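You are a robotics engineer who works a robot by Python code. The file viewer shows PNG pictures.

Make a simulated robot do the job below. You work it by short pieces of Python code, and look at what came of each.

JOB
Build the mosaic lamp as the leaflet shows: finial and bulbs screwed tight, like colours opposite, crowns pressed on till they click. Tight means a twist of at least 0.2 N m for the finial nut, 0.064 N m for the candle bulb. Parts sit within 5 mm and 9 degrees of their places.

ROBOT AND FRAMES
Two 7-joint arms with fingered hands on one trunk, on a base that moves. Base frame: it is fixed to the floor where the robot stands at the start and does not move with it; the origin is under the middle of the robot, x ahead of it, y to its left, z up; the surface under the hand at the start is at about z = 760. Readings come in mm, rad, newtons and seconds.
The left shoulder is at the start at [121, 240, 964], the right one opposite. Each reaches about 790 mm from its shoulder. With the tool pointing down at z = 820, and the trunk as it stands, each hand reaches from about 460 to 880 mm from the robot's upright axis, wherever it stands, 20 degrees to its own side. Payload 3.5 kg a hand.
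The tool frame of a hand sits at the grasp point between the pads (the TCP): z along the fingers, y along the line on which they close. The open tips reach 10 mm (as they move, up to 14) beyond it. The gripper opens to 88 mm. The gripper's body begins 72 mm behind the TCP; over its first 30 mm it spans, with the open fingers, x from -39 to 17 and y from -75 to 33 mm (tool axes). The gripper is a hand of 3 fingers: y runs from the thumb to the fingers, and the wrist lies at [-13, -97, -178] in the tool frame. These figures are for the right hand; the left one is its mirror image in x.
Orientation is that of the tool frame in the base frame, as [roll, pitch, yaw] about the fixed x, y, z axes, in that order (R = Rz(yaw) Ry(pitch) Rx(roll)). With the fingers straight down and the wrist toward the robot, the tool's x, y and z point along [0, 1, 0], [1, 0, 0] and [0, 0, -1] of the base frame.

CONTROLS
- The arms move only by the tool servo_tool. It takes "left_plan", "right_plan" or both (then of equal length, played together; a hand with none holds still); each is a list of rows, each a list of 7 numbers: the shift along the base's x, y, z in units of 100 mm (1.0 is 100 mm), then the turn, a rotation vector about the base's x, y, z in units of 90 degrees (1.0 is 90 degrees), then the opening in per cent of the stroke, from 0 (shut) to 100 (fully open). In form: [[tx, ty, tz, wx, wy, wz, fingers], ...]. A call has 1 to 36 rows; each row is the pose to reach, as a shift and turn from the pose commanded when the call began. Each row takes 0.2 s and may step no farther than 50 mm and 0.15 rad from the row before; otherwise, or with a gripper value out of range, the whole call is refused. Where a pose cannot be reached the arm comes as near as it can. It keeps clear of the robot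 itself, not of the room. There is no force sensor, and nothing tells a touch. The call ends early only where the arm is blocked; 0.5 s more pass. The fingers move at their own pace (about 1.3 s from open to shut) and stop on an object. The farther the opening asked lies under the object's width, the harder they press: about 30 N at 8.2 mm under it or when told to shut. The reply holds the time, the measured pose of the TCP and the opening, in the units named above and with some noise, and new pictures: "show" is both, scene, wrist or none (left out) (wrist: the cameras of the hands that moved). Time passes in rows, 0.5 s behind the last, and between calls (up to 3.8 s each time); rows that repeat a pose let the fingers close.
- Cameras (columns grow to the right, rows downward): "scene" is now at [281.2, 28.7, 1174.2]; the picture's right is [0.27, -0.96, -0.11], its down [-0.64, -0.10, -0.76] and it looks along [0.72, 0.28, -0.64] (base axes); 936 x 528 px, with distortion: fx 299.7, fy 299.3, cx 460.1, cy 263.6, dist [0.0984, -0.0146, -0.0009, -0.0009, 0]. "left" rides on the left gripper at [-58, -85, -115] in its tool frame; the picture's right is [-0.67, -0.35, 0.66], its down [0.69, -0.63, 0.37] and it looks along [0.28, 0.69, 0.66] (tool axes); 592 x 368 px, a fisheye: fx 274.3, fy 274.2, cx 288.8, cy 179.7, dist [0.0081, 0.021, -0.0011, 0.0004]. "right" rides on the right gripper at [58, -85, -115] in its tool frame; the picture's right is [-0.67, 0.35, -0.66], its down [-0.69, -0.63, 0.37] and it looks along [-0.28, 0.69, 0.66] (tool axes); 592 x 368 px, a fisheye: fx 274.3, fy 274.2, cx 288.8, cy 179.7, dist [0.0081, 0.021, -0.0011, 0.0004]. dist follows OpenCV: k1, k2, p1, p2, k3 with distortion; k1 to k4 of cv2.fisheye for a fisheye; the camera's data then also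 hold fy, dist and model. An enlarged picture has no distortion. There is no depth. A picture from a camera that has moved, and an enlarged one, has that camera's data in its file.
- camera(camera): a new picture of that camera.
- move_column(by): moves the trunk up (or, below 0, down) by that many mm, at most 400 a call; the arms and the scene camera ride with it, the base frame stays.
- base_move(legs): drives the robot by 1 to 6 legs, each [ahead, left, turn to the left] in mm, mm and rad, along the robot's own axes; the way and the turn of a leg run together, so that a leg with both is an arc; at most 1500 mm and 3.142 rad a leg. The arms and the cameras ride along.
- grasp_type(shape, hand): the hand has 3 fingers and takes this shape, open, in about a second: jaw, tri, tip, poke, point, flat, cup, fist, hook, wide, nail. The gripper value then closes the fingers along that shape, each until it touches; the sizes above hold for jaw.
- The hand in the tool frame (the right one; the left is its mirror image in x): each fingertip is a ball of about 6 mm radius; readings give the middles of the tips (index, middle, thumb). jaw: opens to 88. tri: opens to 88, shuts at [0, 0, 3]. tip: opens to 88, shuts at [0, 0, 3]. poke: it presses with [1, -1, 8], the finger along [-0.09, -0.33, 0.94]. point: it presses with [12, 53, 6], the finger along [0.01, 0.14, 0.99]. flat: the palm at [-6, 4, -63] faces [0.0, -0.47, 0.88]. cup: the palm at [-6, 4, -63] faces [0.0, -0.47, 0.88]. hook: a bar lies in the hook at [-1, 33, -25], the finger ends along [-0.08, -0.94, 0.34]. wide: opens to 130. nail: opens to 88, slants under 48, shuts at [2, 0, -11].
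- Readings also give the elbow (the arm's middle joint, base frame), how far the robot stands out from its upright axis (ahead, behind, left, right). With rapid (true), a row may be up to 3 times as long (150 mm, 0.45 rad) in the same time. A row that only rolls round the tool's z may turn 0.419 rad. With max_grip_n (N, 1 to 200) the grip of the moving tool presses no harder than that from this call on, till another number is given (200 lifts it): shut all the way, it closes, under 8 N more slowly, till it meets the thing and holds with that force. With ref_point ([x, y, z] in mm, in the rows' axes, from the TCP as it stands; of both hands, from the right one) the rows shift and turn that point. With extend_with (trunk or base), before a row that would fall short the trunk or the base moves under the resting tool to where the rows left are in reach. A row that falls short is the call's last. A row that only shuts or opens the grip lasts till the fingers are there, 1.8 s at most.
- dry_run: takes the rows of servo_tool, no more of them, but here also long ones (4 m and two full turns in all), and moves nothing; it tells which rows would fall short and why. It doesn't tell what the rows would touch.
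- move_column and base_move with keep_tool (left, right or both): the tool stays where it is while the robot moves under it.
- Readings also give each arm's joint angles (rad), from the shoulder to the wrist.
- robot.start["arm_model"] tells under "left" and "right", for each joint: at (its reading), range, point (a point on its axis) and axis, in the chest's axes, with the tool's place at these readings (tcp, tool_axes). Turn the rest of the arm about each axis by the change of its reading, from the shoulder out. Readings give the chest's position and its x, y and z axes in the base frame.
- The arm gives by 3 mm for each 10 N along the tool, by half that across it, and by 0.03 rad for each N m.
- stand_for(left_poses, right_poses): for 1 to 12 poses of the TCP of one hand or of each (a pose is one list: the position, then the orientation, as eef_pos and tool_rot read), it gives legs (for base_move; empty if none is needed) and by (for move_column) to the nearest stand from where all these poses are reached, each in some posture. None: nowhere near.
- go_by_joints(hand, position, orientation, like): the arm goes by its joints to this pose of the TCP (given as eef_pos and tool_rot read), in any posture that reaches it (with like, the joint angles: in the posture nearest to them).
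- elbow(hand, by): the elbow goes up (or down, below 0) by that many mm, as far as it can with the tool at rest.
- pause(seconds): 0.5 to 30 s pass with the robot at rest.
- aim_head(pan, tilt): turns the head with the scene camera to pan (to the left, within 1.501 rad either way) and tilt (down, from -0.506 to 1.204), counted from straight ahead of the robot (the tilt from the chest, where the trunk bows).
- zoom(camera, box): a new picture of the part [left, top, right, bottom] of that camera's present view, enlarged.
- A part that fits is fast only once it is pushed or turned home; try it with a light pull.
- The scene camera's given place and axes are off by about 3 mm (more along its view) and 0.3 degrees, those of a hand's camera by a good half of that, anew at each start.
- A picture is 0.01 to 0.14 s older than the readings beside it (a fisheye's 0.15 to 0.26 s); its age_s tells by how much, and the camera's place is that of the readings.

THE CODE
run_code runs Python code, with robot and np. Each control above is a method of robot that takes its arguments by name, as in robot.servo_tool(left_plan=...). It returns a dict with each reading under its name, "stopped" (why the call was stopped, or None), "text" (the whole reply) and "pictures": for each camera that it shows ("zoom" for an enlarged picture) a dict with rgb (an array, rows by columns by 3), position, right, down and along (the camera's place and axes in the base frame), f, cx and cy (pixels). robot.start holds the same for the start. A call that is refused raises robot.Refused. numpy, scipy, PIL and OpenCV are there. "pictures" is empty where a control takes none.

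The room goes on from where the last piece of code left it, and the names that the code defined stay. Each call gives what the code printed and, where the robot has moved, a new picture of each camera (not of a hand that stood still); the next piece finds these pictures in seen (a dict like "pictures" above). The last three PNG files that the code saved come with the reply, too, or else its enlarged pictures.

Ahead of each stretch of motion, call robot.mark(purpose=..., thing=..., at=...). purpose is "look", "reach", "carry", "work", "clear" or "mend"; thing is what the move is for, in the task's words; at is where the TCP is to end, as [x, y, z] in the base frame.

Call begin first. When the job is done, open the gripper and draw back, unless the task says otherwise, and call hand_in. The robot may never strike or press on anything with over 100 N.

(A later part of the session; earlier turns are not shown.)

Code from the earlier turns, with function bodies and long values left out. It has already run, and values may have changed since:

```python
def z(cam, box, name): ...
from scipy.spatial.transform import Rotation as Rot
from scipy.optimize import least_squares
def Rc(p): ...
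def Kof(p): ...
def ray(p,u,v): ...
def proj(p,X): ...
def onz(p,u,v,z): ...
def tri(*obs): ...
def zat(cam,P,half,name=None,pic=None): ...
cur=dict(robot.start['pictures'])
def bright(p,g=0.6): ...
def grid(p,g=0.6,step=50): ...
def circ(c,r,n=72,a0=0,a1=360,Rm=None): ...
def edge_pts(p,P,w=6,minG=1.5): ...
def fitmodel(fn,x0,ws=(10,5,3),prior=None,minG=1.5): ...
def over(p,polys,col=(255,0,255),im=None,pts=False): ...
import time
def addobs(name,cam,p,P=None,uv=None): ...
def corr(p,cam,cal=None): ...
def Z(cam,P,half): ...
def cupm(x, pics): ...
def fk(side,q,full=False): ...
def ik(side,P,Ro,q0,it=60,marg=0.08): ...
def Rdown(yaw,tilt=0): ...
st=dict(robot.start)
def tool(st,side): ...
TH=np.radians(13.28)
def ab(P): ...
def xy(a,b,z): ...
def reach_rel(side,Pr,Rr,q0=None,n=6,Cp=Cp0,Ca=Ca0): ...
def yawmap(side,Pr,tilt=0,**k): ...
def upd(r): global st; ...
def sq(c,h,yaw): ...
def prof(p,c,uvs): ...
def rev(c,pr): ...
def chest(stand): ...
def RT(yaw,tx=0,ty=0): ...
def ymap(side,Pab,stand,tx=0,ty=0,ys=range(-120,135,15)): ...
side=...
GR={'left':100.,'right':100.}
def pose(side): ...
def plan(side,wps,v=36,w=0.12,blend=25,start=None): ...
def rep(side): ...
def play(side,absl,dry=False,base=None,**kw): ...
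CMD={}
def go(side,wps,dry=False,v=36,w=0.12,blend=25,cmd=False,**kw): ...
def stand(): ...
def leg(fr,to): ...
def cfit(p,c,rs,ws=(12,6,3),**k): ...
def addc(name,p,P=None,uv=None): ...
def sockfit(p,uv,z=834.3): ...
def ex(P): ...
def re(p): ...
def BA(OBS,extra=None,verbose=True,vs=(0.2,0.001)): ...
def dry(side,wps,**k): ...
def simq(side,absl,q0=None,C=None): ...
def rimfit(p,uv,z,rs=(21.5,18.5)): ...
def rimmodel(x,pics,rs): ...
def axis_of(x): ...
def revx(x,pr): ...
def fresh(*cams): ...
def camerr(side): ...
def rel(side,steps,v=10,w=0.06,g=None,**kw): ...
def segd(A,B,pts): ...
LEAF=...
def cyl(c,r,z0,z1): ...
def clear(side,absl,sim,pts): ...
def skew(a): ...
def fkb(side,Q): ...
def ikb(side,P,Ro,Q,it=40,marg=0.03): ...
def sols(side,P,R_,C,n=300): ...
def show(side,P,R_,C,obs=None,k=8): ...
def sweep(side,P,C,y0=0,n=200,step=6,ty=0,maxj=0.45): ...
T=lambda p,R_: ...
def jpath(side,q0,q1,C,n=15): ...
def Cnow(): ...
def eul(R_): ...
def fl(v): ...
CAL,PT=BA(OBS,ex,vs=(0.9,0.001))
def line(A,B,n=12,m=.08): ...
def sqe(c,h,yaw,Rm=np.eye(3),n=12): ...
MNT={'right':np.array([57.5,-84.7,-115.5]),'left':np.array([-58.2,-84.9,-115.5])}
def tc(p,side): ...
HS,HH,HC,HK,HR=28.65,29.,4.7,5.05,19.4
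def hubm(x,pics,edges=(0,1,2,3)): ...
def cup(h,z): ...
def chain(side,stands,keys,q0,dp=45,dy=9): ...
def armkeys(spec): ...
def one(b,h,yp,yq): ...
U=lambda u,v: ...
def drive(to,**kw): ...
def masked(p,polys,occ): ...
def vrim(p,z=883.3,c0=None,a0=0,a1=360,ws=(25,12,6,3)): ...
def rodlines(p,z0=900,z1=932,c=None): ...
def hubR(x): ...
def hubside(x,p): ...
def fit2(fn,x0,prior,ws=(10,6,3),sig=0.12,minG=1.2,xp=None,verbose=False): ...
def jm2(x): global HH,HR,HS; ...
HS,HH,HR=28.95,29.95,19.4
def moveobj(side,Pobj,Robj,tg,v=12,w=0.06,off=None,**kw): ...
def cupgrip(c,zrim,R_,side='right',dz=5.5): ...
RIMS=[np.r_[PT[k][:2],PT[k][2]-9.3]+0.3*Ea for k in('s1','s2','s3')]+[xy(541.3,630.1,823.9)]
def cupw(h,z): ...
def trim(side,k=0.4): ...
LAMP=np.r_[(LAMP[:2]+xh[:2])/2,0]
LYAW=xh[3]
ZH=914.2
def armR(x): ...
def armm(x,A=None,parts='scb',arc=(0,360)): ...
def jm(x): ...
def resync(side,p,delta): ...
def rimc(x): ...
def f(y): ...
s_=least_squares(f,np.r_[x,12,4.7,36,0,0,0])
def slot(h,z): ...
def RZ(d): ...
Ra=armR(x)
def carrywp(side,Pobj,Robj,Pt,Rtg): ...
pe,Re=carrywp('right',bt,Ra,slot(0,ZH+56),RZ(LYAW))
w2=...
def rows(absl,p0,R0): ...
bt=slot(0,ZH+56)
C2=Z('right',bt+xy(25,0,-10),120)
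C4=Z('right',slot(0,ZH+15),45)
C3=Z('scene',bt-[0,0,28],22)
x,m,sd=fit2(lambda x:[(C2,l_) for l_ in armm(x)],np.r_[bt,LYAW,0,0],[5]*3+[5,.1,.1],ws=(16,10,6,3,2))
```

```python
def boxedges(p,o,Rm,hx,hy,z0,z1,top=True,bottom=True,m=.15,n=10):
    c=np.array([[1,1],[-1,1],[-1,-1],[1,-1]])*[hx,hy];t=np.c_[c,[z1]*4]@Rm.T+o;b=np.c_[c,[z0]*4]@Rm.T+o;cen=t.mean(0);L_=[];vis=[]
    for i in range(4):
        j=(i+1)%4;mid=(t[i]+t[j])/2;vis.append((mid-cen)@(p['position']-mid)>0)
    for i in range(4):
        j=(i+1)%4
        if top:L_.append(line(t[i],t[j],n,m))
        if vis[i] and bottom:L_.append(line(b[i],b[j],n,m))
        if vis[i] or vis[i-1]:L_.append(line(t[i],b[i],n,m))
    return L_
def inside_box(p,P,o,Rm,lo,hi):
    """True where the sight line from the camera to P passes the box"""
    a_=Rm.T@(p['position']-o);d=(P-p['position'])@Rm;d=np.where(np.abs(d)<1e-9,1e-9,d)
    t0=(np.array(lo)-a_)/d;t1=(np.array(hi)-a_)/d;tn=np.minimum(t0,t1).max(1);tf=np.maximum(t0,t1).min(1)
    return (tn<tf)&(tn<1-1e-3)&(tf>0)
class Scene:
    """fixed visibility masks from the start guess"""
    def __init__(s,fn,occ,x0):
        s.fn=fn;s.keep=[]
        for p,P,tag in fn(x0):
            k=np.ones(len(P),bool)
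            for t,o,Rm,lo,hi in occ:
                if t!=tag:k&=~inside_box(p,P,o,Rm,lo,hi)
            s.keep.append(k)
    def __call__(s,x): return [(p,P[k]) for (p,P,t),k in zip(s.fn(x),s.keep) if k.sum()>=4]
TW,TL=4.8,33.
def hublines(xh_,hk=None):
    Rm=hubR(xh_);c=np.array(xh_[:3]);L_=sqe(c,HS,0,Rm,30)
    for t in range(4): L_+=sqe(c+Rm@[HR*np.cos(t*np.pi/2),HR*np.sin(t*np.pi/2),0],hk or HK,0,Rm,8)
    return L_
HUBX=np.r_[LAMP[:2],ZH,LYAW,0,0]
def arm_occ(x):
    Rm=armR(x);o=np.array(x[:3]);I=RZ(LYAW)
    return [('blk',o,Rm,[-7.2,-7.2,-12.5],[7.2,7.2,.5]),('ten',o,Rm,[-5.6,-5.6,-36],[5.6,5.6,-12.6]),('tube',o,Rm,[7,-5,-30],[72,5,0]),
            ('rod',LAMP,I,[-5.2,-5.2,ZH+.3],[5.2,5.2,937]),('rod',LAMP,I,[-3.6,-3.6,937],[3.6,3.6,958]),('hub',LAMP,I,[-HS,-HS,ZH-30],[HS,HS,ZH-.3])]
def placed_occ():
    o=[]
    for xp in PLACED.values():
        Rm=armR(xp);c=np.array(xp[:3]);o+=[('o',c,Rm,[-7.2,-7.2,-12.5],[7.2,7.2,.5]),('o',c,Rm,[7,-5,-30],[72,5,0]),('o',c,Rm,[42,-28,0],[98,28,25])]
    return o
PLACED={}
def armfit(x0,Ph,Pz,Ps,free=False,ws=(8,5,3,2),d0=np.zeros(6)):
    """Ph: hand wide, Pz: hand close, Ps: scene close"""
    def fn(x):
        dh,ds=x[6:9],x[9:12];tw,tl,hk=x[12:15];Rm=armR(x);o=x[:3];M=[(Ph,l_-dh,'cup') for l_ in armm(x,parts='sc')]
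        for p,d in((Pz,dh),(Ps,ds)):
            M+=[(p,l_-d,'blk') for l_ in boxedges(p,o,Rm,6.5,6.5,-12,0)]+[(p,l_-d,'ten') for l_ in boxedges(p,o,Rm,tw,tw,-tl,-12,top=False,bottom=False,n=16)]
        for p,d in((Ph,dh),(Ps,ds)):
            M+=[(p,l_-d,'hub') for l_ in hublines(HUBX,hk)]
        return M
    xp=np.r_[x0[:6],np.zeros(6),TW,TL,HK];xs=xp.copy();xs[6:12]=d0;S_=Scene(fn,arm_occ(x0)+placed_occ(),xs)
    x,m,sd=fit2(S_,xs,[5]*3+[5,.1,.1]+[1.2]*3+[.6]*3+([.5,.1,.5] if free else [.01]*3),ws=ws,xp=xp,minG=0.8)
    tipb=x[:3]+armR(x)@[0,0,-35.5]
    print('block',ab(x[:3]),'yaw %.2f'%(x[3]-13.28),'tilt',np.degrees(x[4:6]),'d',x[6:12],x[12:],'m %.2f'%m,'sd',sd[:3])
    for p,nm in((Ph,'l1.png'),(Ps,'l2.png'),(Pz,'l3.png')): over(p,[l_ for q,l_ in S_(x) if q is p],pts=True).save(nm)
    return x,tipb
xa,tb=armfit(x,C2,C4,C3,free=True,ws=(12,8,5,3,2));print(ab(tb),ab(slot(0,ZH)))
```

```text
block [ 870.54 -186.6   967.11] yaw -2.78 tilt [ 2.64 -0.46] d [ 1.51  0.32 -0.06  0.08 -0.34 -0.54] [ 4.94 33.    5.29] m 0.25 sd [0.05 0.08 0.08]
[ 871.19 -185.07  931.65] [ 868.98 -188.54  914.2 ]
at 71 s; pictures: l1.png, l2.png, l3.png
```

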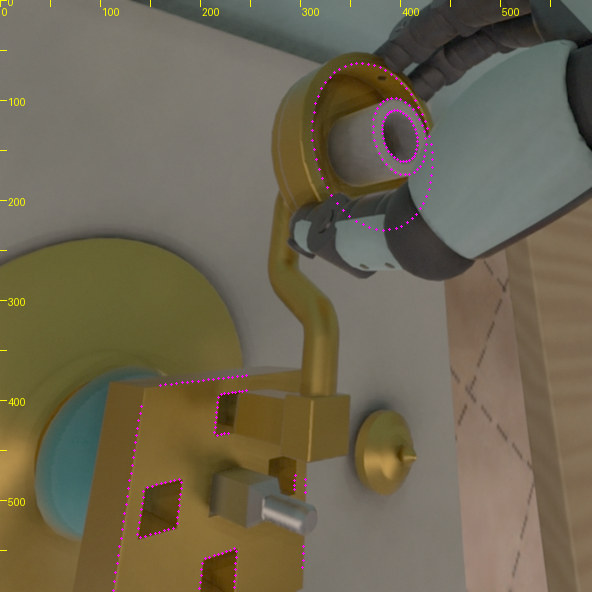

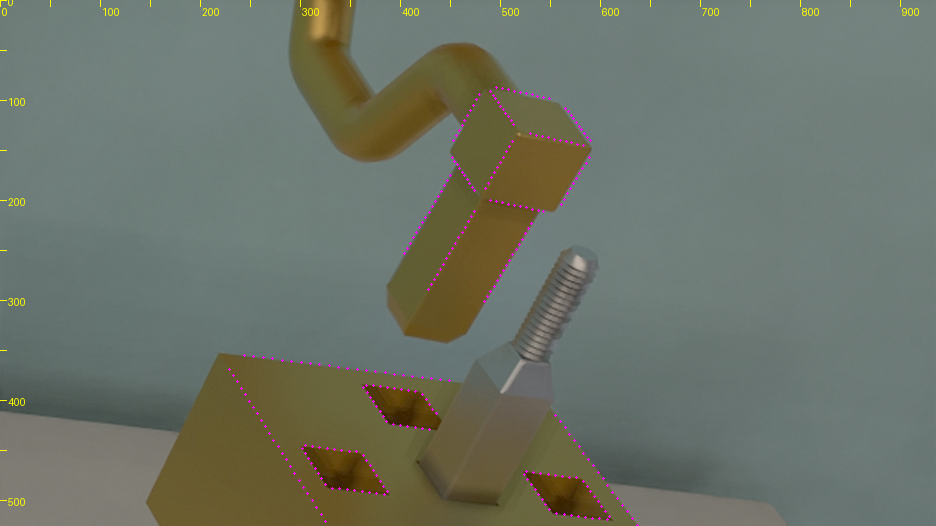

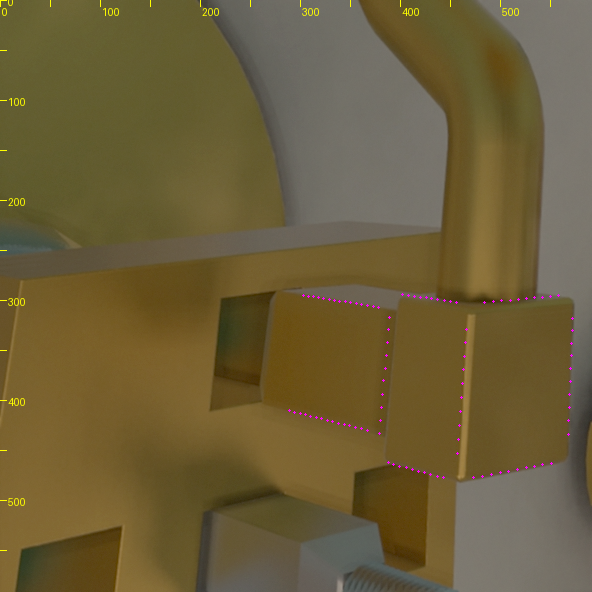

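```python
TW,HK,TL=4.95,5.3,36.5;TLL=40.
def tipof(x): return np.array(x[:3])+armR(x)@[0,0,-TLL]
def armlook(h,zt,x0=None,side='right',ws=(8,5,3,2),d0=None):
    fresh(side,'scene');bt=slot(h,zt+TLL);u=xy(np.cos(np.radians(h)),np.sin(np.radians(h)),0)
    Ph=Z(side,bt+25*u-[0,0,10],120);Pz=Z(side,bt-[0,0,22],48);Ps=Z('scene',bt-[0,0,28],22)
    x0=np.r_[bt,LYAW+h,0,0] if x0 is None else x0
    # first the held arm alone, and the camera's offset from the commanded pose
    dh=CMD[side][0]+pose(side)[1]@MNT[side]-np.array(Ph['raw']['position'])
    x1,m,sd=fit2(lambda x:[(Ph,l_-dh) for l_ in armm(x)],x0,[5]*3+[5,.1,.1],ws=(14,8,5,3))
    xa,_=armfit(x1,Ph,Pz,Ps,ws=ws,d0=np.r_[dh,0,0,0]);resync(side,Ph,xa[6:9])
    print('tip-slot',ab(tipof(xa)-slot(h,ZH)));return xa
resync('right',C2,xa[6:9])
r=moveobj('right',tipof(xa),armR(xa),[(slot(0,ZH+7),RZ(LYAW),dict(n=2)),(slot(0,ZH+3),RZ(LYAW),dict(v=4)),(slot(0,ZH+3),RZ(LYAW),dict(n=1))])
xa=armlook(0,ZH+3)
```

```text
resync [ 0.65  0.77 -0.87]
right t 73.0 ab [ 937.86 -185.09  970.1 ] yaw -27.5 tilt [-1.7  -4.76  0.14] w 41.9 elb [ 616.86 -295.3  1074.9 ] q [ 1.8   1.92 -1.17  1.62  1.85 -1.93  1.71]
block [ 868.51 -188.16  956.68] yaw 0.15 tilt [-0.44 -0.27] d [ 1.08  0.38 -0.15  0.14 -0.28 -0.45] [ 4.95 36.5   5.3 ] m 0.26 sd [0.05 0.09 0.07]
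resync [-0.02  0.37 -0.49]
tip-slot [-0.35  0.03  2.48]
at 73 s; pictures: scene, right, l1.png, l2.png, l3.png
```

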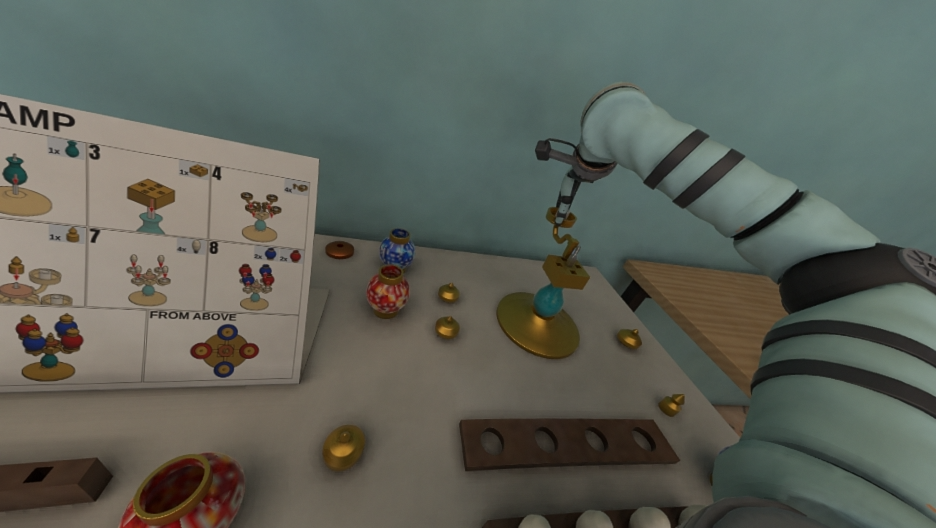

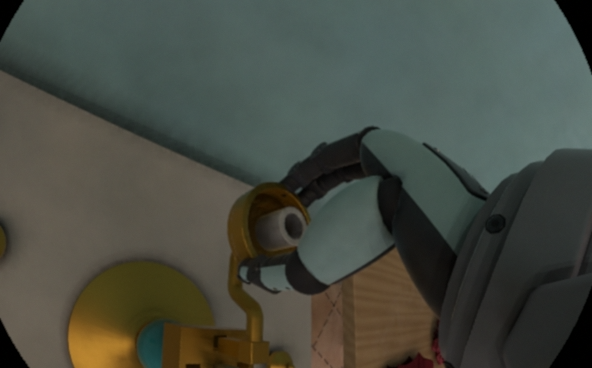

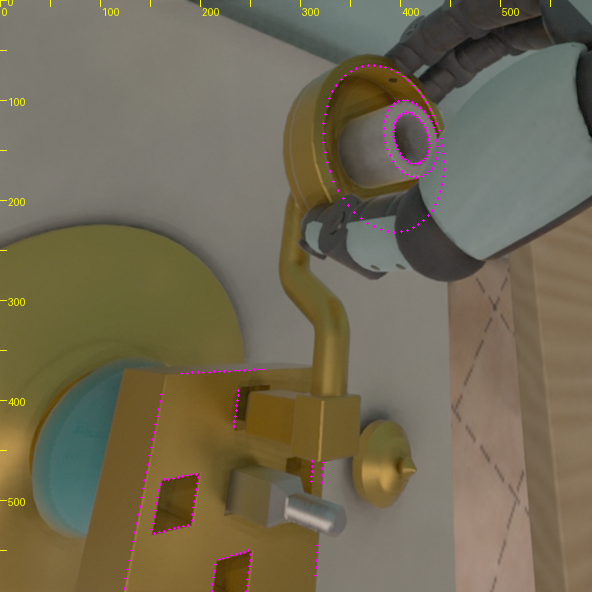

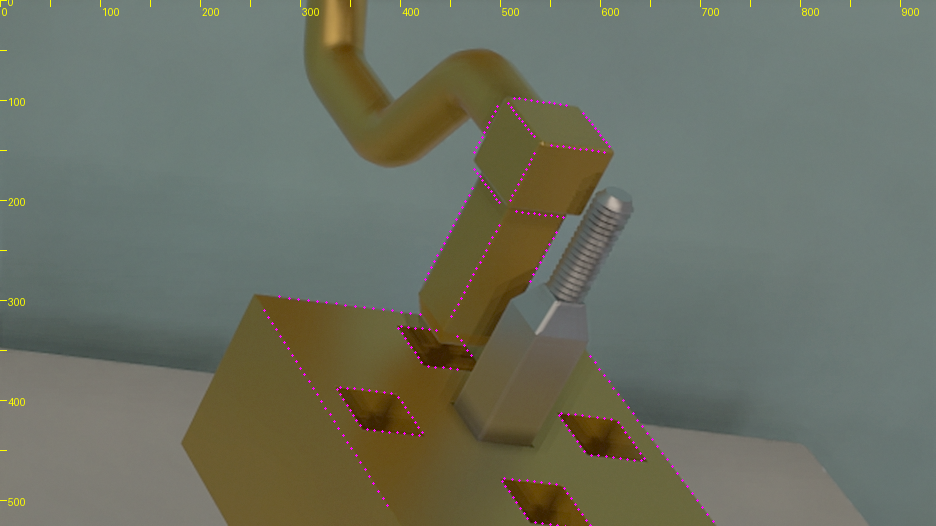

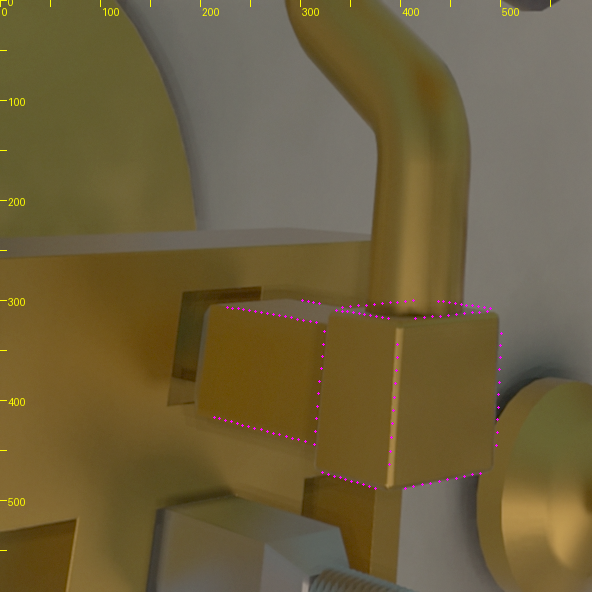

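```python
r=moveobj('right',tipof(xa),armR(xa),[(slot(0,ZH-5),RZ(LYAW),dict(v=3.5)),(slot(0,ZH-28),RZ(LYAW),dict(v=6))])
xa=armlook(0,ZH-28)
```

```text
right t 74.8 ab [ 936.39 -183.92  941.4 ] yaw -27.5 tilt [-1.52 -4.47  0.12] w 41.9 elb [ 611.18 -300.22 1073.3 ] q [ 1.74  1.94 -1.2   1.67  1.8  -1.8   1.71]
block [ 868.41 -188.21  926.82] yaw 0.06 tilt [-0.1  -0.84] d [-0.08  0.06  1.13 -0.01 -0.23 -0.4 ] [ 4.95 36.5   5.3 ] m 0.24 sd [0.06 0.09 0.08]
resync [-0.94  0.29  1.33]
tip-slot [ -0.02   0.12 -27.38]
at 75 s; pictures: scene, right, l1.png, l2.png, l3.png
```

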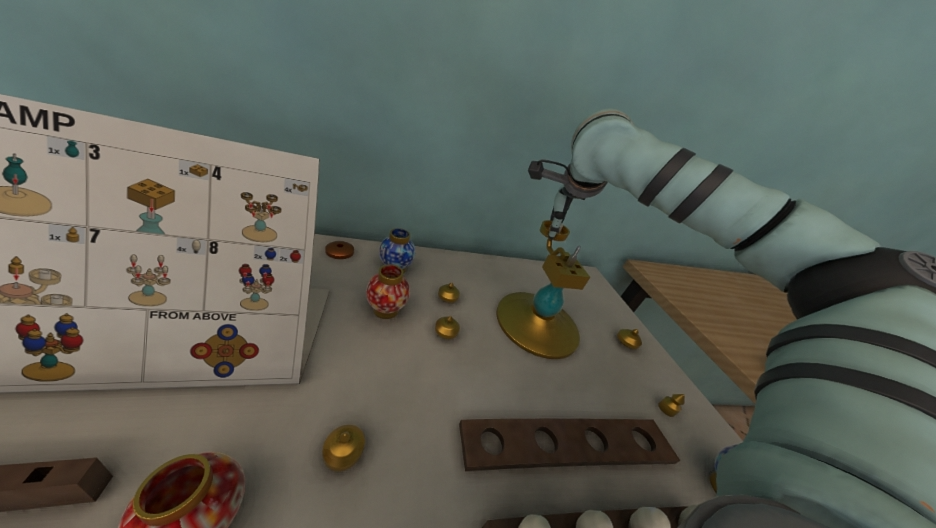

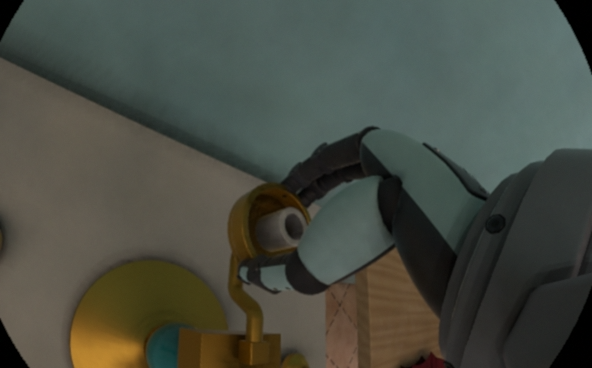

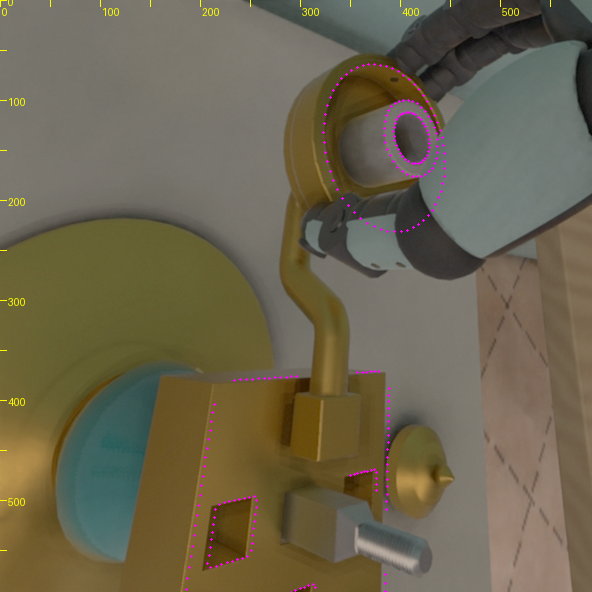

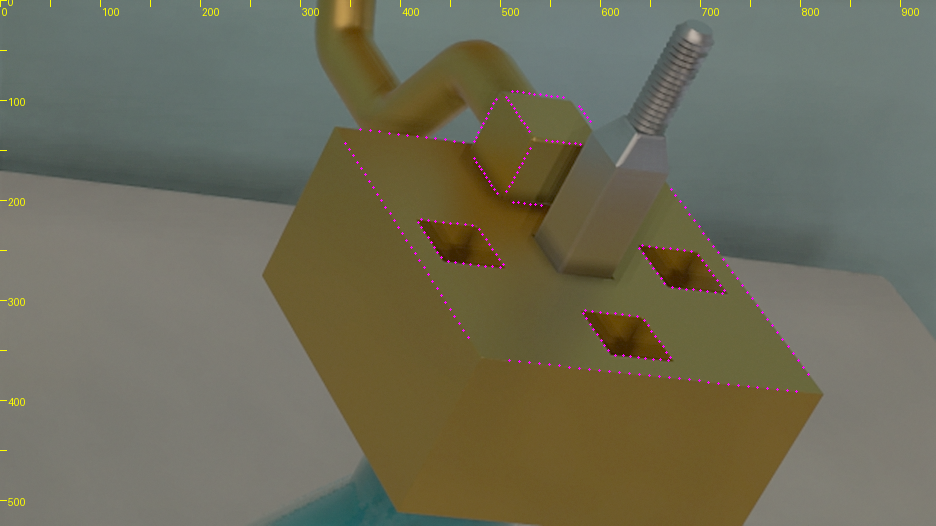

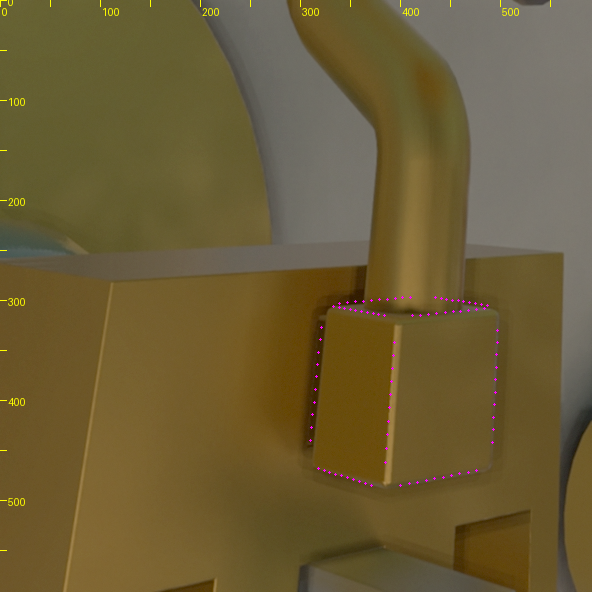

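```python
PLACED[0]=np.r_[slot(0,ZH+12),LYAW,0,0]
P,Rt=CMD['right']
def armseq(i,yp,h,yq,start_yaw,side='right'):
    G_=cupgrip(RIMS[i]+[0,0,1],RIMS[i][2]+1,RT(yp),side);b=ab(G_)[1];P=CMD[side][0]
    w1=[dict(p=P+[0,0,55],v=22),dict(p=xy(830,-50,1020),R=RT(start_yaw+(yp-start_yaw)*.25)),dict(p=xy(680,170,1000),R=RT(start_yaw+(yp-start_yaw)*.6)),dict(p=xy(565,b-60,925),R=RT(yp-8),g=88),dict(p=G_+[0,0,55],R=RT(yp))]
    w2=[dict(p=G_+[0,0,60],v=15),dict(p=xy(570,b-70,935),R=RT(yp-12),v=25),dict(p=xy(680,170,1000),R=RT(yp+(yq-yp)*.35)),dict(p=xy(770,-60,1030),R=RT(yp+(yq-yp)*.7)),dict(p=cupw(h,1025),R=RT(yq)),dict(p=cupw(h,940))]
    return G_,w1,w2
for yp in (165,180,195,210):
    G_,w1,w2=armseq(1,yp,270,yp-270,-28)
    print(yp,dry('right',w1+[dict(p=G_)]+w2))
    pl=plan('right',w1+[dict(p=G_)]+w2);o=simq('right',pl);print('   ',''.join('#' if x[1] else '.' for x in o),clear('right',pl,o,LEAF),o[-1][0],np.round(ab(o[-1][2][3])))
```

```text
165 right hand would fall short: row 24, 25, 26, 27, 28 (row 24: joint 1, 6 at its end (1 is at the shoulder); short by 36.0 mm and 0.227 rad; another posture of the arm reaches the last pose; with extend_with the robot looks for a place from which the rows are in [28 rows]
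    ####################################################################....########### [137. 125. 141. 154.] [ 0.34  2.29 -0.29  1.46  2.57 -2.2   2.96] [ 588. -260. 1153.]
180 right hand would fall short: row 13, 14 (row 13: the arm would meet the robot's body; short by 16.0 mm and 0.017 rad; another posture of the arm reaches the last pose; with extend_with the robot looks for a place from which the rows are in reach) [29 rows]
    ###################################.....############################################# [137. 120. 137. 138.] [ 0.99  2.13 -0.65  1.63  2.38 -2.38  2.92] [ 578. -306. 1110.]
195 right hand would fall short: row 12, 13, 14, 15 (row 12: the arm would meet the robot's body; short by 13.0 mm and 0.052 rad; another posture of the arm reaches the last pose; with extend_with the robot looks for a place from which the rows are in reach) [29 rows]
    #################################..........#...######################################## [120. 106. 133. 127.] [ 0.62  2.44 -0.62  1.72  2.23 -1.65  2.32] [ 543. -264. 1182.]
210 right hand would fall short: row 12, 13, 14, 15, 16, 17, 18 (row 12: joint 5 at its end (1 is at the shoulder); short by 63.0 mm and 0.367 rad; another posture of the arm reaches the last pose; with extend_with the robot looks for a place from which the rows a [30 rows]
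    ##############################.......................#################################### [135. 107. 129. 121.] [-0.48  1.64  1.19  1.75  2.07 -2.51  2.49] [ 565. -351. 1021.]
at 75 s; pictures: scene
```

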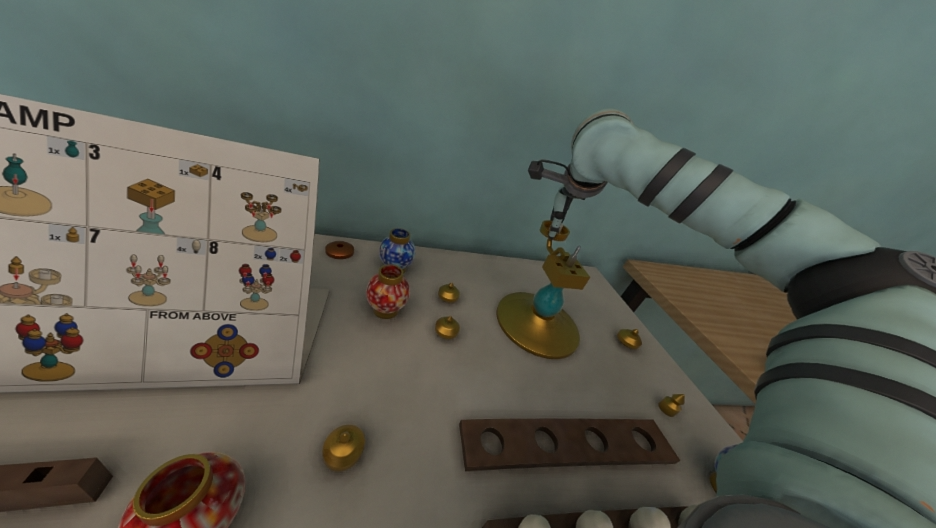

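```python
def totab(stnd):
    s0=stand();dR=RZ(s0[2]-stnd[2]);a0,a1_=xy(stnd[0],stnd[1],0),xy(s0[0],s0[1],0)
    return lambda p,R_:(a1_+dR@(np.array(p)-a0),dR@R_)
def dryk(side,keys,stnd=None):
    """keys: list of (P,R); one dry-run row per key (long rows), in the frame of stand stnd"""
    T_=totab(stnd) if stnd is not None else (lambda p,R_:(p,R_))
    al=[(*T_(p,R_),100) for p,R_ in keys];t=robot.dry_run(**{side+'_plan':rows(al,*pose(side))})['text'].split('\n')[0]
    if t.startswith('every'): return 'OK'
    import re as _re
    m=_re.search(r'row ([\d, ]+) \(row \d+: (.*?)(?: \(1 is.*?\))?; short by ([\d.]+) mm and ([\d.]+)',t)
    return '%s|%s|%s,%s'%(m.group(1),m.group(2).replace('the arm would meet the robot\'s ','').replace(' at its end',''),m.group(3),m.group(4)) if m else t[:120]
def akeys(i,yp,h,yq,y0=0):
    G_=cupgrip(RIMS[i]+[0,0,1],RIMS[i][2]+1,RT(yp));b=ab(G_)[1]
    return [(xy(800,30,1020),RT(y0+(yp-y0)*.3)),(xy(680,200,1000),RT(y0+(yp-y0)*.65)),(G_+[0,0,60],RT(yp)),(G_,RT(yp)),(G_+[0,0,70],RT(yp)),(xy(690,190,1000),RT(yp+(yq-yp)*.35)),(xy(790,-30,1030),RT(yp+(yq-yp)*.7)),(cupw(h,1020),RT(yq)),(cupw(h,938),RT(yq))]
t=time.time()
for stnd in [(192,90,32),(192,60,40),(192,100,38)]:
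    print(stnd)
    for a_ in [(1,180,270,-90),(1,190,270,-80),(1,0,270,90),(2,110,90,20),(2,90,90,0),(3,80,180,80),(3,45,180,45),(3,90,90,0),(2,90,180,90),(2,0,180,0)]:
        print('  ',a_,dryk('right',akeys(*a_),stnd))
print(time.time()-t)
```

```text
(192, 90, 32)
   (1, 180, 270, -90) OK
   (1, 190, 270, -80) OK
   (1, 0, 270, 90) 3, 4, 5, 8, 9|body|6.0,0.0
   (2, 110, 90, 20) OK
   (2, 90, 90, 0) OK
   (3, 80, 180, 80) 3, 4, 5, 8, 9|body|25.0,0.017
   (3, 45, 180, 45) 3, 4, 5, 6|body|66.0,0.052
   (3, 90, 90, 0) 3, 4, 5|body|22.0,0.017
   (2, 90, 180, 90) 7, 8, 9|joint 1, 5|18.0,0.0
   (2, 0, 180, 0) 3, 4, 5, 6, 9|body|79.0,0.0
(192, 60, 40)
   (1, 180, 270, -90) OK
   (1, 190, 270, -80) OK
   (1, 0, 270, 90) 8, 9|joint 5|157.0,0.297
   (2, 110, 90, 20) OK
   (2, 90, 90, 0) OK
   (3, 80, 180, 80) 8, 9|joint 5|134.0,0.0
   (3, 45, 180, 45) 3, 4, 5|body|29.0,0.017
   (3, 90, 90, 0) OK
   (2, 90, 180, 90) 7, 8, 9|joint 1, 5|22.0,0.0
   (2, 0, 180, 0) 3, 4, 5, 9|body|48.0,0.0
(192, 100, 38)
   (1, 180, 270, -90) OK
   (1, 190, 270, -80) OK
   (1, 0, 270, 90) 8, 9|joint 5|176.0,0.332
   (2, 110, 90, 20) OK
   (2, 90, 90, 0) OK
   (3, 80, 180, 80) 8, 9|joint 5|161.0,0.0
   (3, 45, 180, 45) 5|body|10.0,0.0
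   (3, 90, 90, 0) OK
   (2, 90, 180, 90) 7, 8, 9|joint 1, 5|51.0,0.017
   (2, 0, 180, 0) 3, 4, 5, 9|body|25.0,0.0
27.104405403137207
at 75 s; pictures: scene
```

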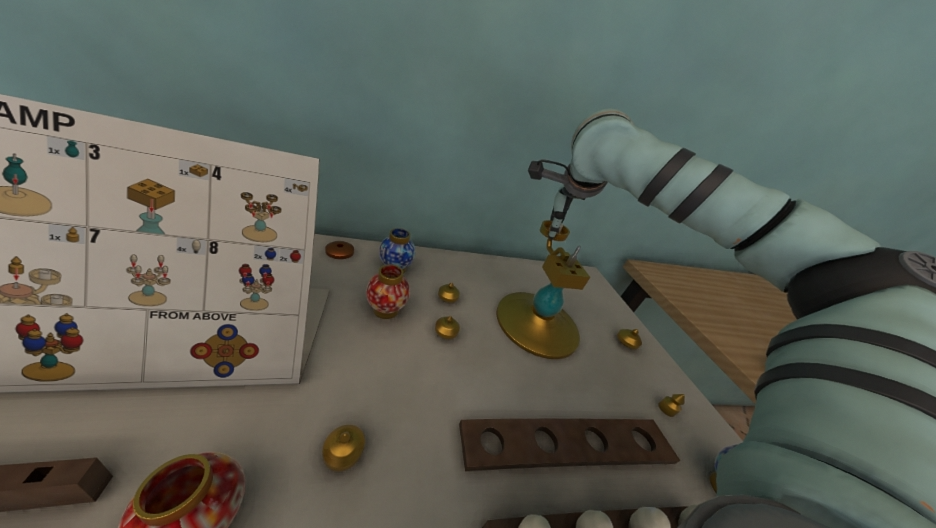

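```python
WASH=PT['washer'].copy()
def wkeys(yp,yq): return [(xy(850,50,1020),RT(20)),(WASH+[0,0,90],RT(yp)),(WASH-[0,0,5],RT(yp)),(WASH+[0,0,120],RT(yp)),(xy(900,0,1000),RT((yp+yq)/2)),(LAMP+[0,0,990],RT(yq)),(LAMP+[0,0,935],RT(yq))]
for stnd in [(192,130,36),(192,130,42),(192,160,36)]:
    print(stnd)
    for a_ in [(1,185,270,-85),(2,0,180,0),(2,-15,180,-15),(2,15,180,15),(3,95,90,5)]:
        print('  ',a_,dryk('right',akeys(*a_),stnd))
    print('   washer',dryk('right',wkeys(40,0),stnd))
```

```text
(192, 130, 36)
   (1, 185, 270, -85) 2|joint 5|9.0,0.052
   (2, 0, 180, 0) 3, 5, 9|body|13.0,0.0
   (2, -15, 180, -15) 3, 4, 5, 9|body|35.0,0.0
   (2, 15, 180, 15) 9|joint 2, 6|79.0,0.0
   (3, 95, 90, 5) OK
   washer OK
(192, 130, 42)
   (1, 185, 270, -85) 2, 3|joint 1, 5|16.0,0.105
   (2, 0, 180, 0) 8, 9|joint 2, 6|72.0,0.0
   (2, -15, 180, -15) 4, 5, 6, 7, 8, 9|body|50.0,0.0
   (2, 15, 180, 15) 8, 9|joint 2, 6|72.0,0.0
   (3, 95, 90, 5) 9|joint 2|31.0,0.0
   washer OK
(192, 160, 36)
   (1, 185, 270, -85) 2, 3, 4|joint 1, 5|38.0,0.209
   (2, 0, 180, 0) 8, 9|joint 2, 6|9.0,0.0
   (2, -15, 180, -15) 3, 4, 5, 8, 9|body|9.0,0.0
   (2, 15, 180, 15) 9|joint 2, 6|82.0,0.0
   (3, 95, 90, 5) OK
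   washer OK
at 75 s; pictures: scene
```

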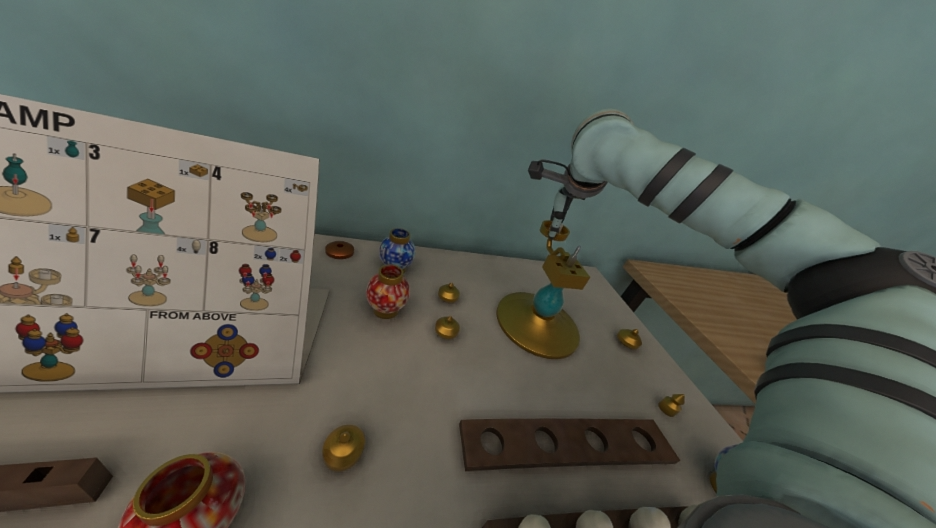

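```python
BST=(192,98,38)
def release(side,g,up=55,press=0.,v=22,back=None):
    P,Rt=CMD[side];P=P-[0,0,press]
    pl=([(P,Rt,GR[side])] if press else [])+[(P,Rt,g)]+plan(side,[dict(p=P+[0,0,up] if back is None else P+back,v=v)],start=(P,Rt,g))
    r=play(side,pl,base=CMD[side]);trim(side);return r
robot.mark(purpose='clear',thing='lamp arm 1',at=fl(CMD['right'][0]+[0,0,70]))
release('right',84,up=70,press=1.2)
G_=cupgrip(RIMS[1]+[0,0,1],RIMS[1][2]+1,RT(182))
robot.mark(purpose='reach',thing='lamp arm 2',at=fl(G_))
r=drive(BST)
fresh('scene');Ps=Z('scene',LAMP+xy(35,0,925),45)
x,m,sd=fit2(lambda x:[(Ps,l_) for l_ in armm(x)],PLACED[0],[1]*3+[3,.05,.05],ws=(8,5,3));print(ab(x[:3]),x[3]-13.28,np.degrees(x[4:]),m)
over(Ps,armm(x)+hublines(HUBX),pts=True).save('l1.png')
for a_ in [(1,182,270,-88),(1,190,270,-80),(2,45,180,45),(2,35,180,35),(3,95,90,5)]: print('  ',a_,dryk('right',akeys(*a_)))
```

```text
right t 77.7 ab [ 936.39 -185.25 1012.2 ] yaw -27.5 tilt [-1.24 -4.47  0.1 ] w 74.1 elb [ 625.82 -286.52 1073.7 ] q [ 1.84  1.88 -1.08  1.53  1.92 -2.08  1.7 ]
[190.07 100.53  37.77] 1.6
left t 79.3 ab [ 287.14  648.89 1085.1 ] yaw 37.8 tilt [0.03 0.   0.  ] w 87.6 elb [   0.65  612.63 1060.4 ] q [ 0.15  1.82  1.19  1.92  2.62 -2.28  1.44]
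right t 79.3 ab [ 962.7   -43.71 1010.3 ] yaw -19.6 tilt [-1.41 -4.3   0.11] w 74.1 elb [ 667.22 -187.28 1077.4 ] q [ 1.84  1.88 -1.08  1.53  1.92 -2.08  1.7 ]
[ 869.78 -188.34  926.62] 0.15840697306430407 [-0.02  1.97] 0.23594507101256829
   (1, 182, 270, -88) OK
   (1, 190, 270, -80) OK
   (2, 45, 180, 45) OK
   (2, 35, 180, 35) OK
   (3, 95, 90, 5) OK
at 79 s; pictures: scene, right, left, l1.png
```

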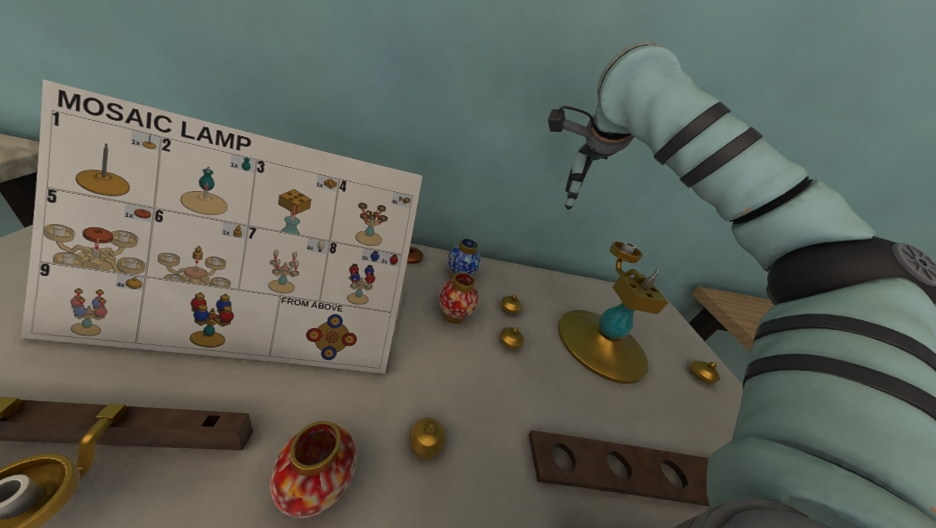

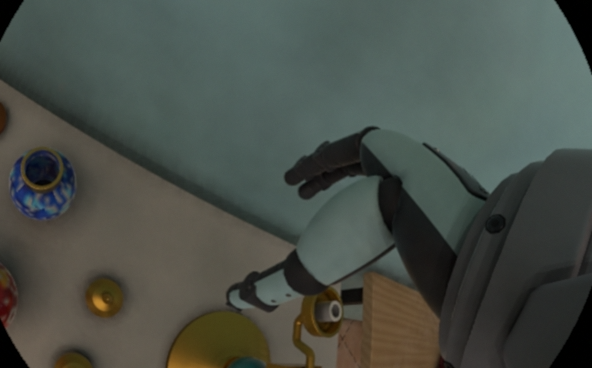

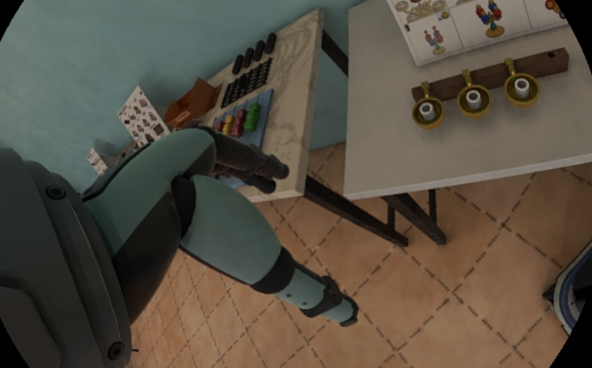

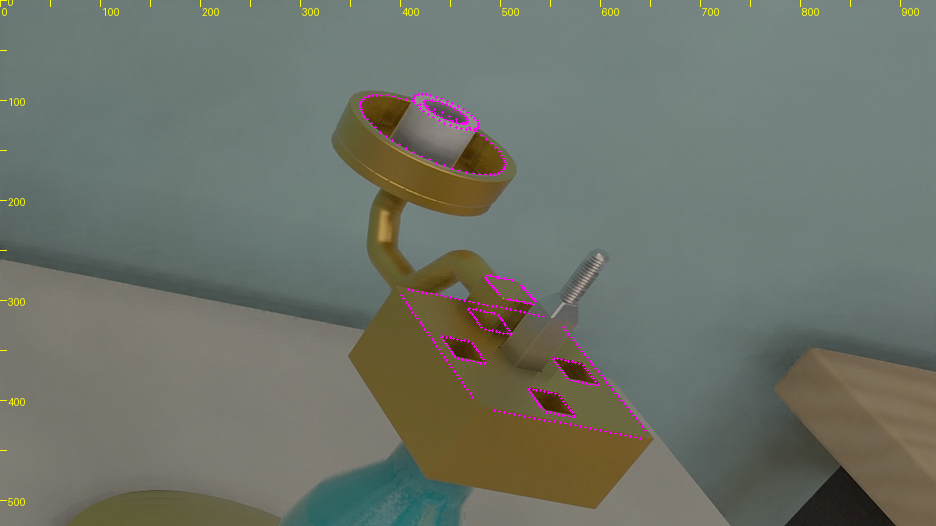

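```python
def checked(side,pl,base=None,extra=(),**kw):
    base=base or CMD[side];al=list(pl)+list(extra);k=max(1,int(np.ceil(len(al)/36)));sub=al[::-1][::k][::-1]
    t=robot.dry_run(**{side+'_plan':rows(sub,*base)})['text'].split('\n')[0]
    if not t.startswith('every'): raise RuntimeError(t+' [%d rows]'%len(sub))
    return play(side,pl,base=base,**kw)
def cplan(side,wps,**k): return plan(side,wps,start=(*CMD[side],GR[side]),**k)
def yawof(R_): return np.degrees(np.arctan2(R_[1,1],R_[0,1])-TH)
def pickarm(i,yp,via):
    Rg=RT(yp);G_=cupgrip(RIMS[i],RIMS[i][2]+1,Rg,dz=5.7);b=ab(G_)[1]
    robot.mark(purpose='reach',thing='lamp arm %d'%(i+1),at=fl(G_))
    pl=cplan('right',via+[dict(p=G_+[0,0,50],R=Rg,g=82),dict(p=G_,v=15)]);pl+=[(G_,Rg,82),(G_,Rg,0)]
    checked('right',pl,max_grip_n=25);print(st['right_fingertips']);fresh('right')
    Ph=Z('right',RIMS[i]+xy(28,0,-10),120);x0=np.r_[RIMS[i]+xy(70.4,0,-11.4),193.3,0.004,-0.043]
    dh=G_+pose('right')[1]@MNT['right']-np.array(Ph['raw']['position'])
    x,m,sd=fit2(lambda x:[(Ph,l_-dh) for l_ in armm(x)],x0,[3]*3+[3,.05,.05],ws=(14,8,5,3,2));print(ab(x[:3]),x[3]-13.28,np.degrees(x[4:6]),m,'expected',ab(x0[:3]))
    over(Ph,[l_-dh for l_ in armm(x)],pts=True).save('l1.png');return x
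x=pickarm(1,185,[dict(p=xy(810,50,1020),R=RT(42)),dict(p=xy(680,210,1000),R=RT(113)),dict(p=xy(565,430,915),R=RT(174))])
```

```text
right t 88.9 ab [541.69 469.73 823.4 ] yaw -175.1 tilt [-0.09  0.11 -0.  ] w 43.6 elb [670.02 203.33 971.9 ] q [ 1.86  0.41 -1.11  1.18  2.71 -1.93 -0.74]
[[5.6, 29.9, 2.8], [-9.0, 30.6, 3.0], [-0.3, -29.9, 3.0]]
[609.3  470.27 810.05] 180.19145325895357 [-1.19 -1.86] 0.267374460615421 expected [611.43 470.06 812.46]
at 89 s; pictures: scene, right, l1.png
```

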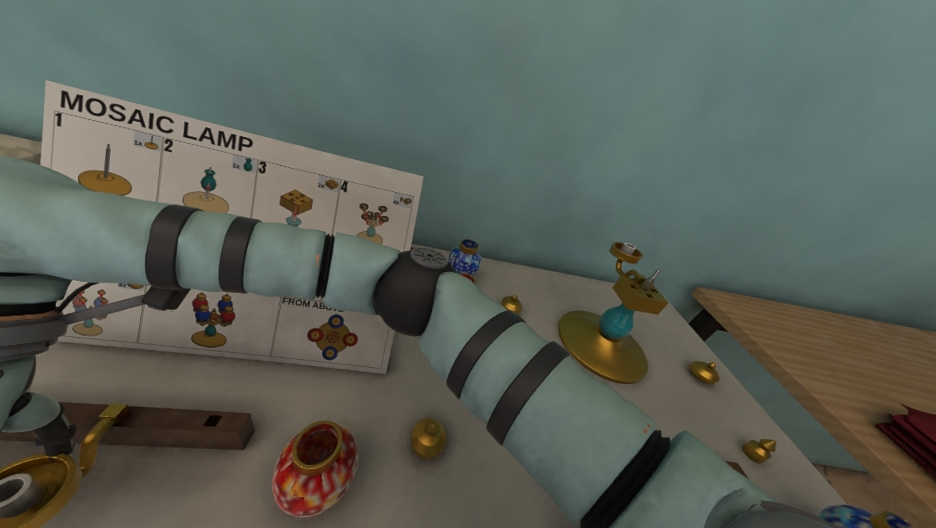

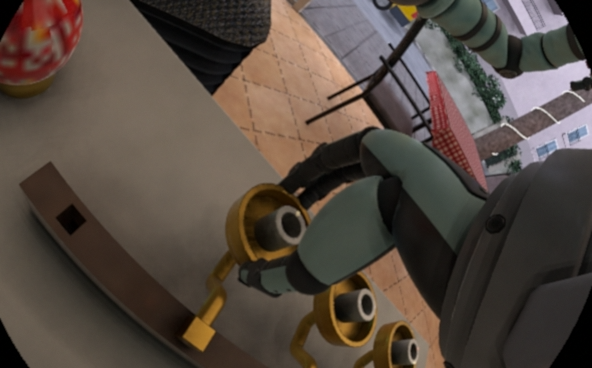

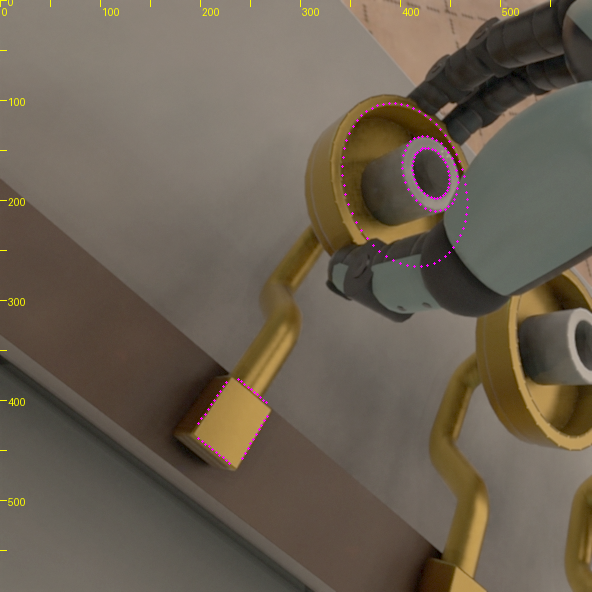

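```python
def armfit(x0,Ph,Pz,Ps,ws=(8,5,3,2),d0=np.zeros(6),usez=True,cups=False):
    def fn(x):
        dh,ds=x[6:9],x[9:12];Rm=armR(x);o=x[:3];M=[(Ph,l_-dh,'cup') for l_ in armm(x,parts='sc')];hx=np.r_[HUBX[:3],x[12:15]]
        for p,d in([(Pz,dh)] if usez else [])+[(Ps,ds)]:
            M+=[(p,l_-d,'blk') for l_ in boxedges(p,o,Rm,6.5,6.5,-12,0)]+[(p,l_-d,'ten') for l_ in boxedges(p,o,Rm,TW,TW,-TL,-12,top=False,bottom=False,n=16)]
        for p,d in([(Ph,dh)] if usez else [])+[(Ps,ds)]:
            M+=[(p,l_-d,'hub') for l_ in hublines(hx)]
        M+=[(Ps,l_-ds,'hub') for l_ in hubside(hx,Ps)]
        return M
    xp=np.r_[x0[:6],np.zeros(6),HUBX[3:6]];xs=xp.copy();xs[6:12]=d0;S_=Scene(fn,arm_occ(x0)+placed_occ(),xs)
    x,m,sd=fit2(S_,xs,[5]*3+[5,.1,.1]+[1.2]*3+[.6]*3+[1,.015,.015],ws=ws,xp=xp,minG=0.8)
    HUBX[3:6]=x[12:15]
    print('block',ab(x[:3]),'yaw %.2f'%(x[3]-13.28),'tilt',np.degrees(x[4:6]),'d',x[6:12],'hub %.2f'%(x[12]-13.28),np.degrees(x[13:]),'m %.2f'%m,'sd',sd[:3])
    side([over(Ph,[l_ for q,l_ in S_(x) if q is Ph],pts=True),over(Pz,[l_ for q,l_ in S_(x) if q is Pz],pts=True)],'l1.png');over(Ps,[l_ for q,l_ in S_(x) if q is Ps],pts=True).save('l2.png')
    return x,None
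def slot(h,z): Rm=hubR(HUBX);a_=np.radians(h);return HUBX[:3]+Rm@[HR*np.cos(a_),HR*np.sin(a_),z-ZH]
def slotR(h): return hubR(HUBX)@RZ(h)
def carryarm(i,x,h,via,zt=13):
    robot.mark(purpose='carry',thing='lamp arm %d'%(i+1),at=fl(cupw(h,940)))
    Rn=RZ(x[3]);pv=x[:3]-[0,0,22]
    p1,R1_=carrywp('right',pv,armR(x),pv+[0,0,6],Rn)
    pe,Re=carrywp('right',tipof(x),armR(x),slot(h,ZH+zt),slotR(h))
    wps=[dict(p=p1,R=R1_,n=1.5),dict(p=p1+[0,0,30],v=12),dict(p=p1+[0,0,55],v=22)]+via+[dict(p=pe+[0,0,45],R=Re),dict(p=pe,v=16),dict(n=1)]
    pl=cplan('right',wps);checked('right',pl,extra=[(pe-[0,0,42],Re,0)])
carryarm(1,x,270,[dict(p=xy(575,400,935),R=RT(170),v=28),dict(p=xy(690,190,1000),R=RT(92)),dict(p=xy(790,-40,1035),R=RT(0))])
xa=armlook(270,ZH+13)
```

```text
right t 101.1 ab [ 852.59 -274.28  981.2 ] yaw -85.2 tilt [-1.7  -1.89  0.06] w 41.5 elb [ 552.19 -230.61 1141.1 ] q [ 1.21  2.38 -1.04  1.54  2.24 -2.14  2.45]
block [ 848.05 -206.14  965.45] yaw 268.90 tilt [0.11 0.12] d [-3.66 -1.66 -1.38 -0.15 -0.35 -0.49] hub -0.13 [-0.13  0.34] m 0.27 sd [0.07 0.06 0.08]
Traceback (most recent call last):
  File "code91", line 27, in <module>
    xa=armlook(270,ZH+13)
  File "code84", line 11, in armlook
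    xa,_=armfit(x1,Ph,Pz,Ps,ws=ws,d0=np.r_[dh,0,0,0]);resync(side,Ph,xa[6:9])
         ~~~~~~^^^^^^^^^^^^^^^^^^^^^^^^^^^^^^^^^^^^^^
  File "code91", line 15, in armfit
    side([over(Ph,[l_ for q,l_ in S_(x) if q is Ph],pts=True),over(Pz,[l_ for q,l_ in S_(x) if q is Pz],pts=True)],'l1.png');over(Ps,[l_ for q,l_ in S_(x) if q is Ps],pts=True).save('l2.png')
    ~~~~^^^^^^^^^^^^^^^^^^^^^^^^^^^^^^^^^^^^^^^^^^^^^^^^^^^^^^^^^^^^^^^^^^^^^^^^^^^^^^^^^^^^^^^^^^^^^^^^^^^^^^^^^^^^^^^^^^^^
TypeError: 'str' object is not callable
at 101 s; pictures: scene, right, 273_zoom.png, 274_zoom.png, 275_zoom.png
```

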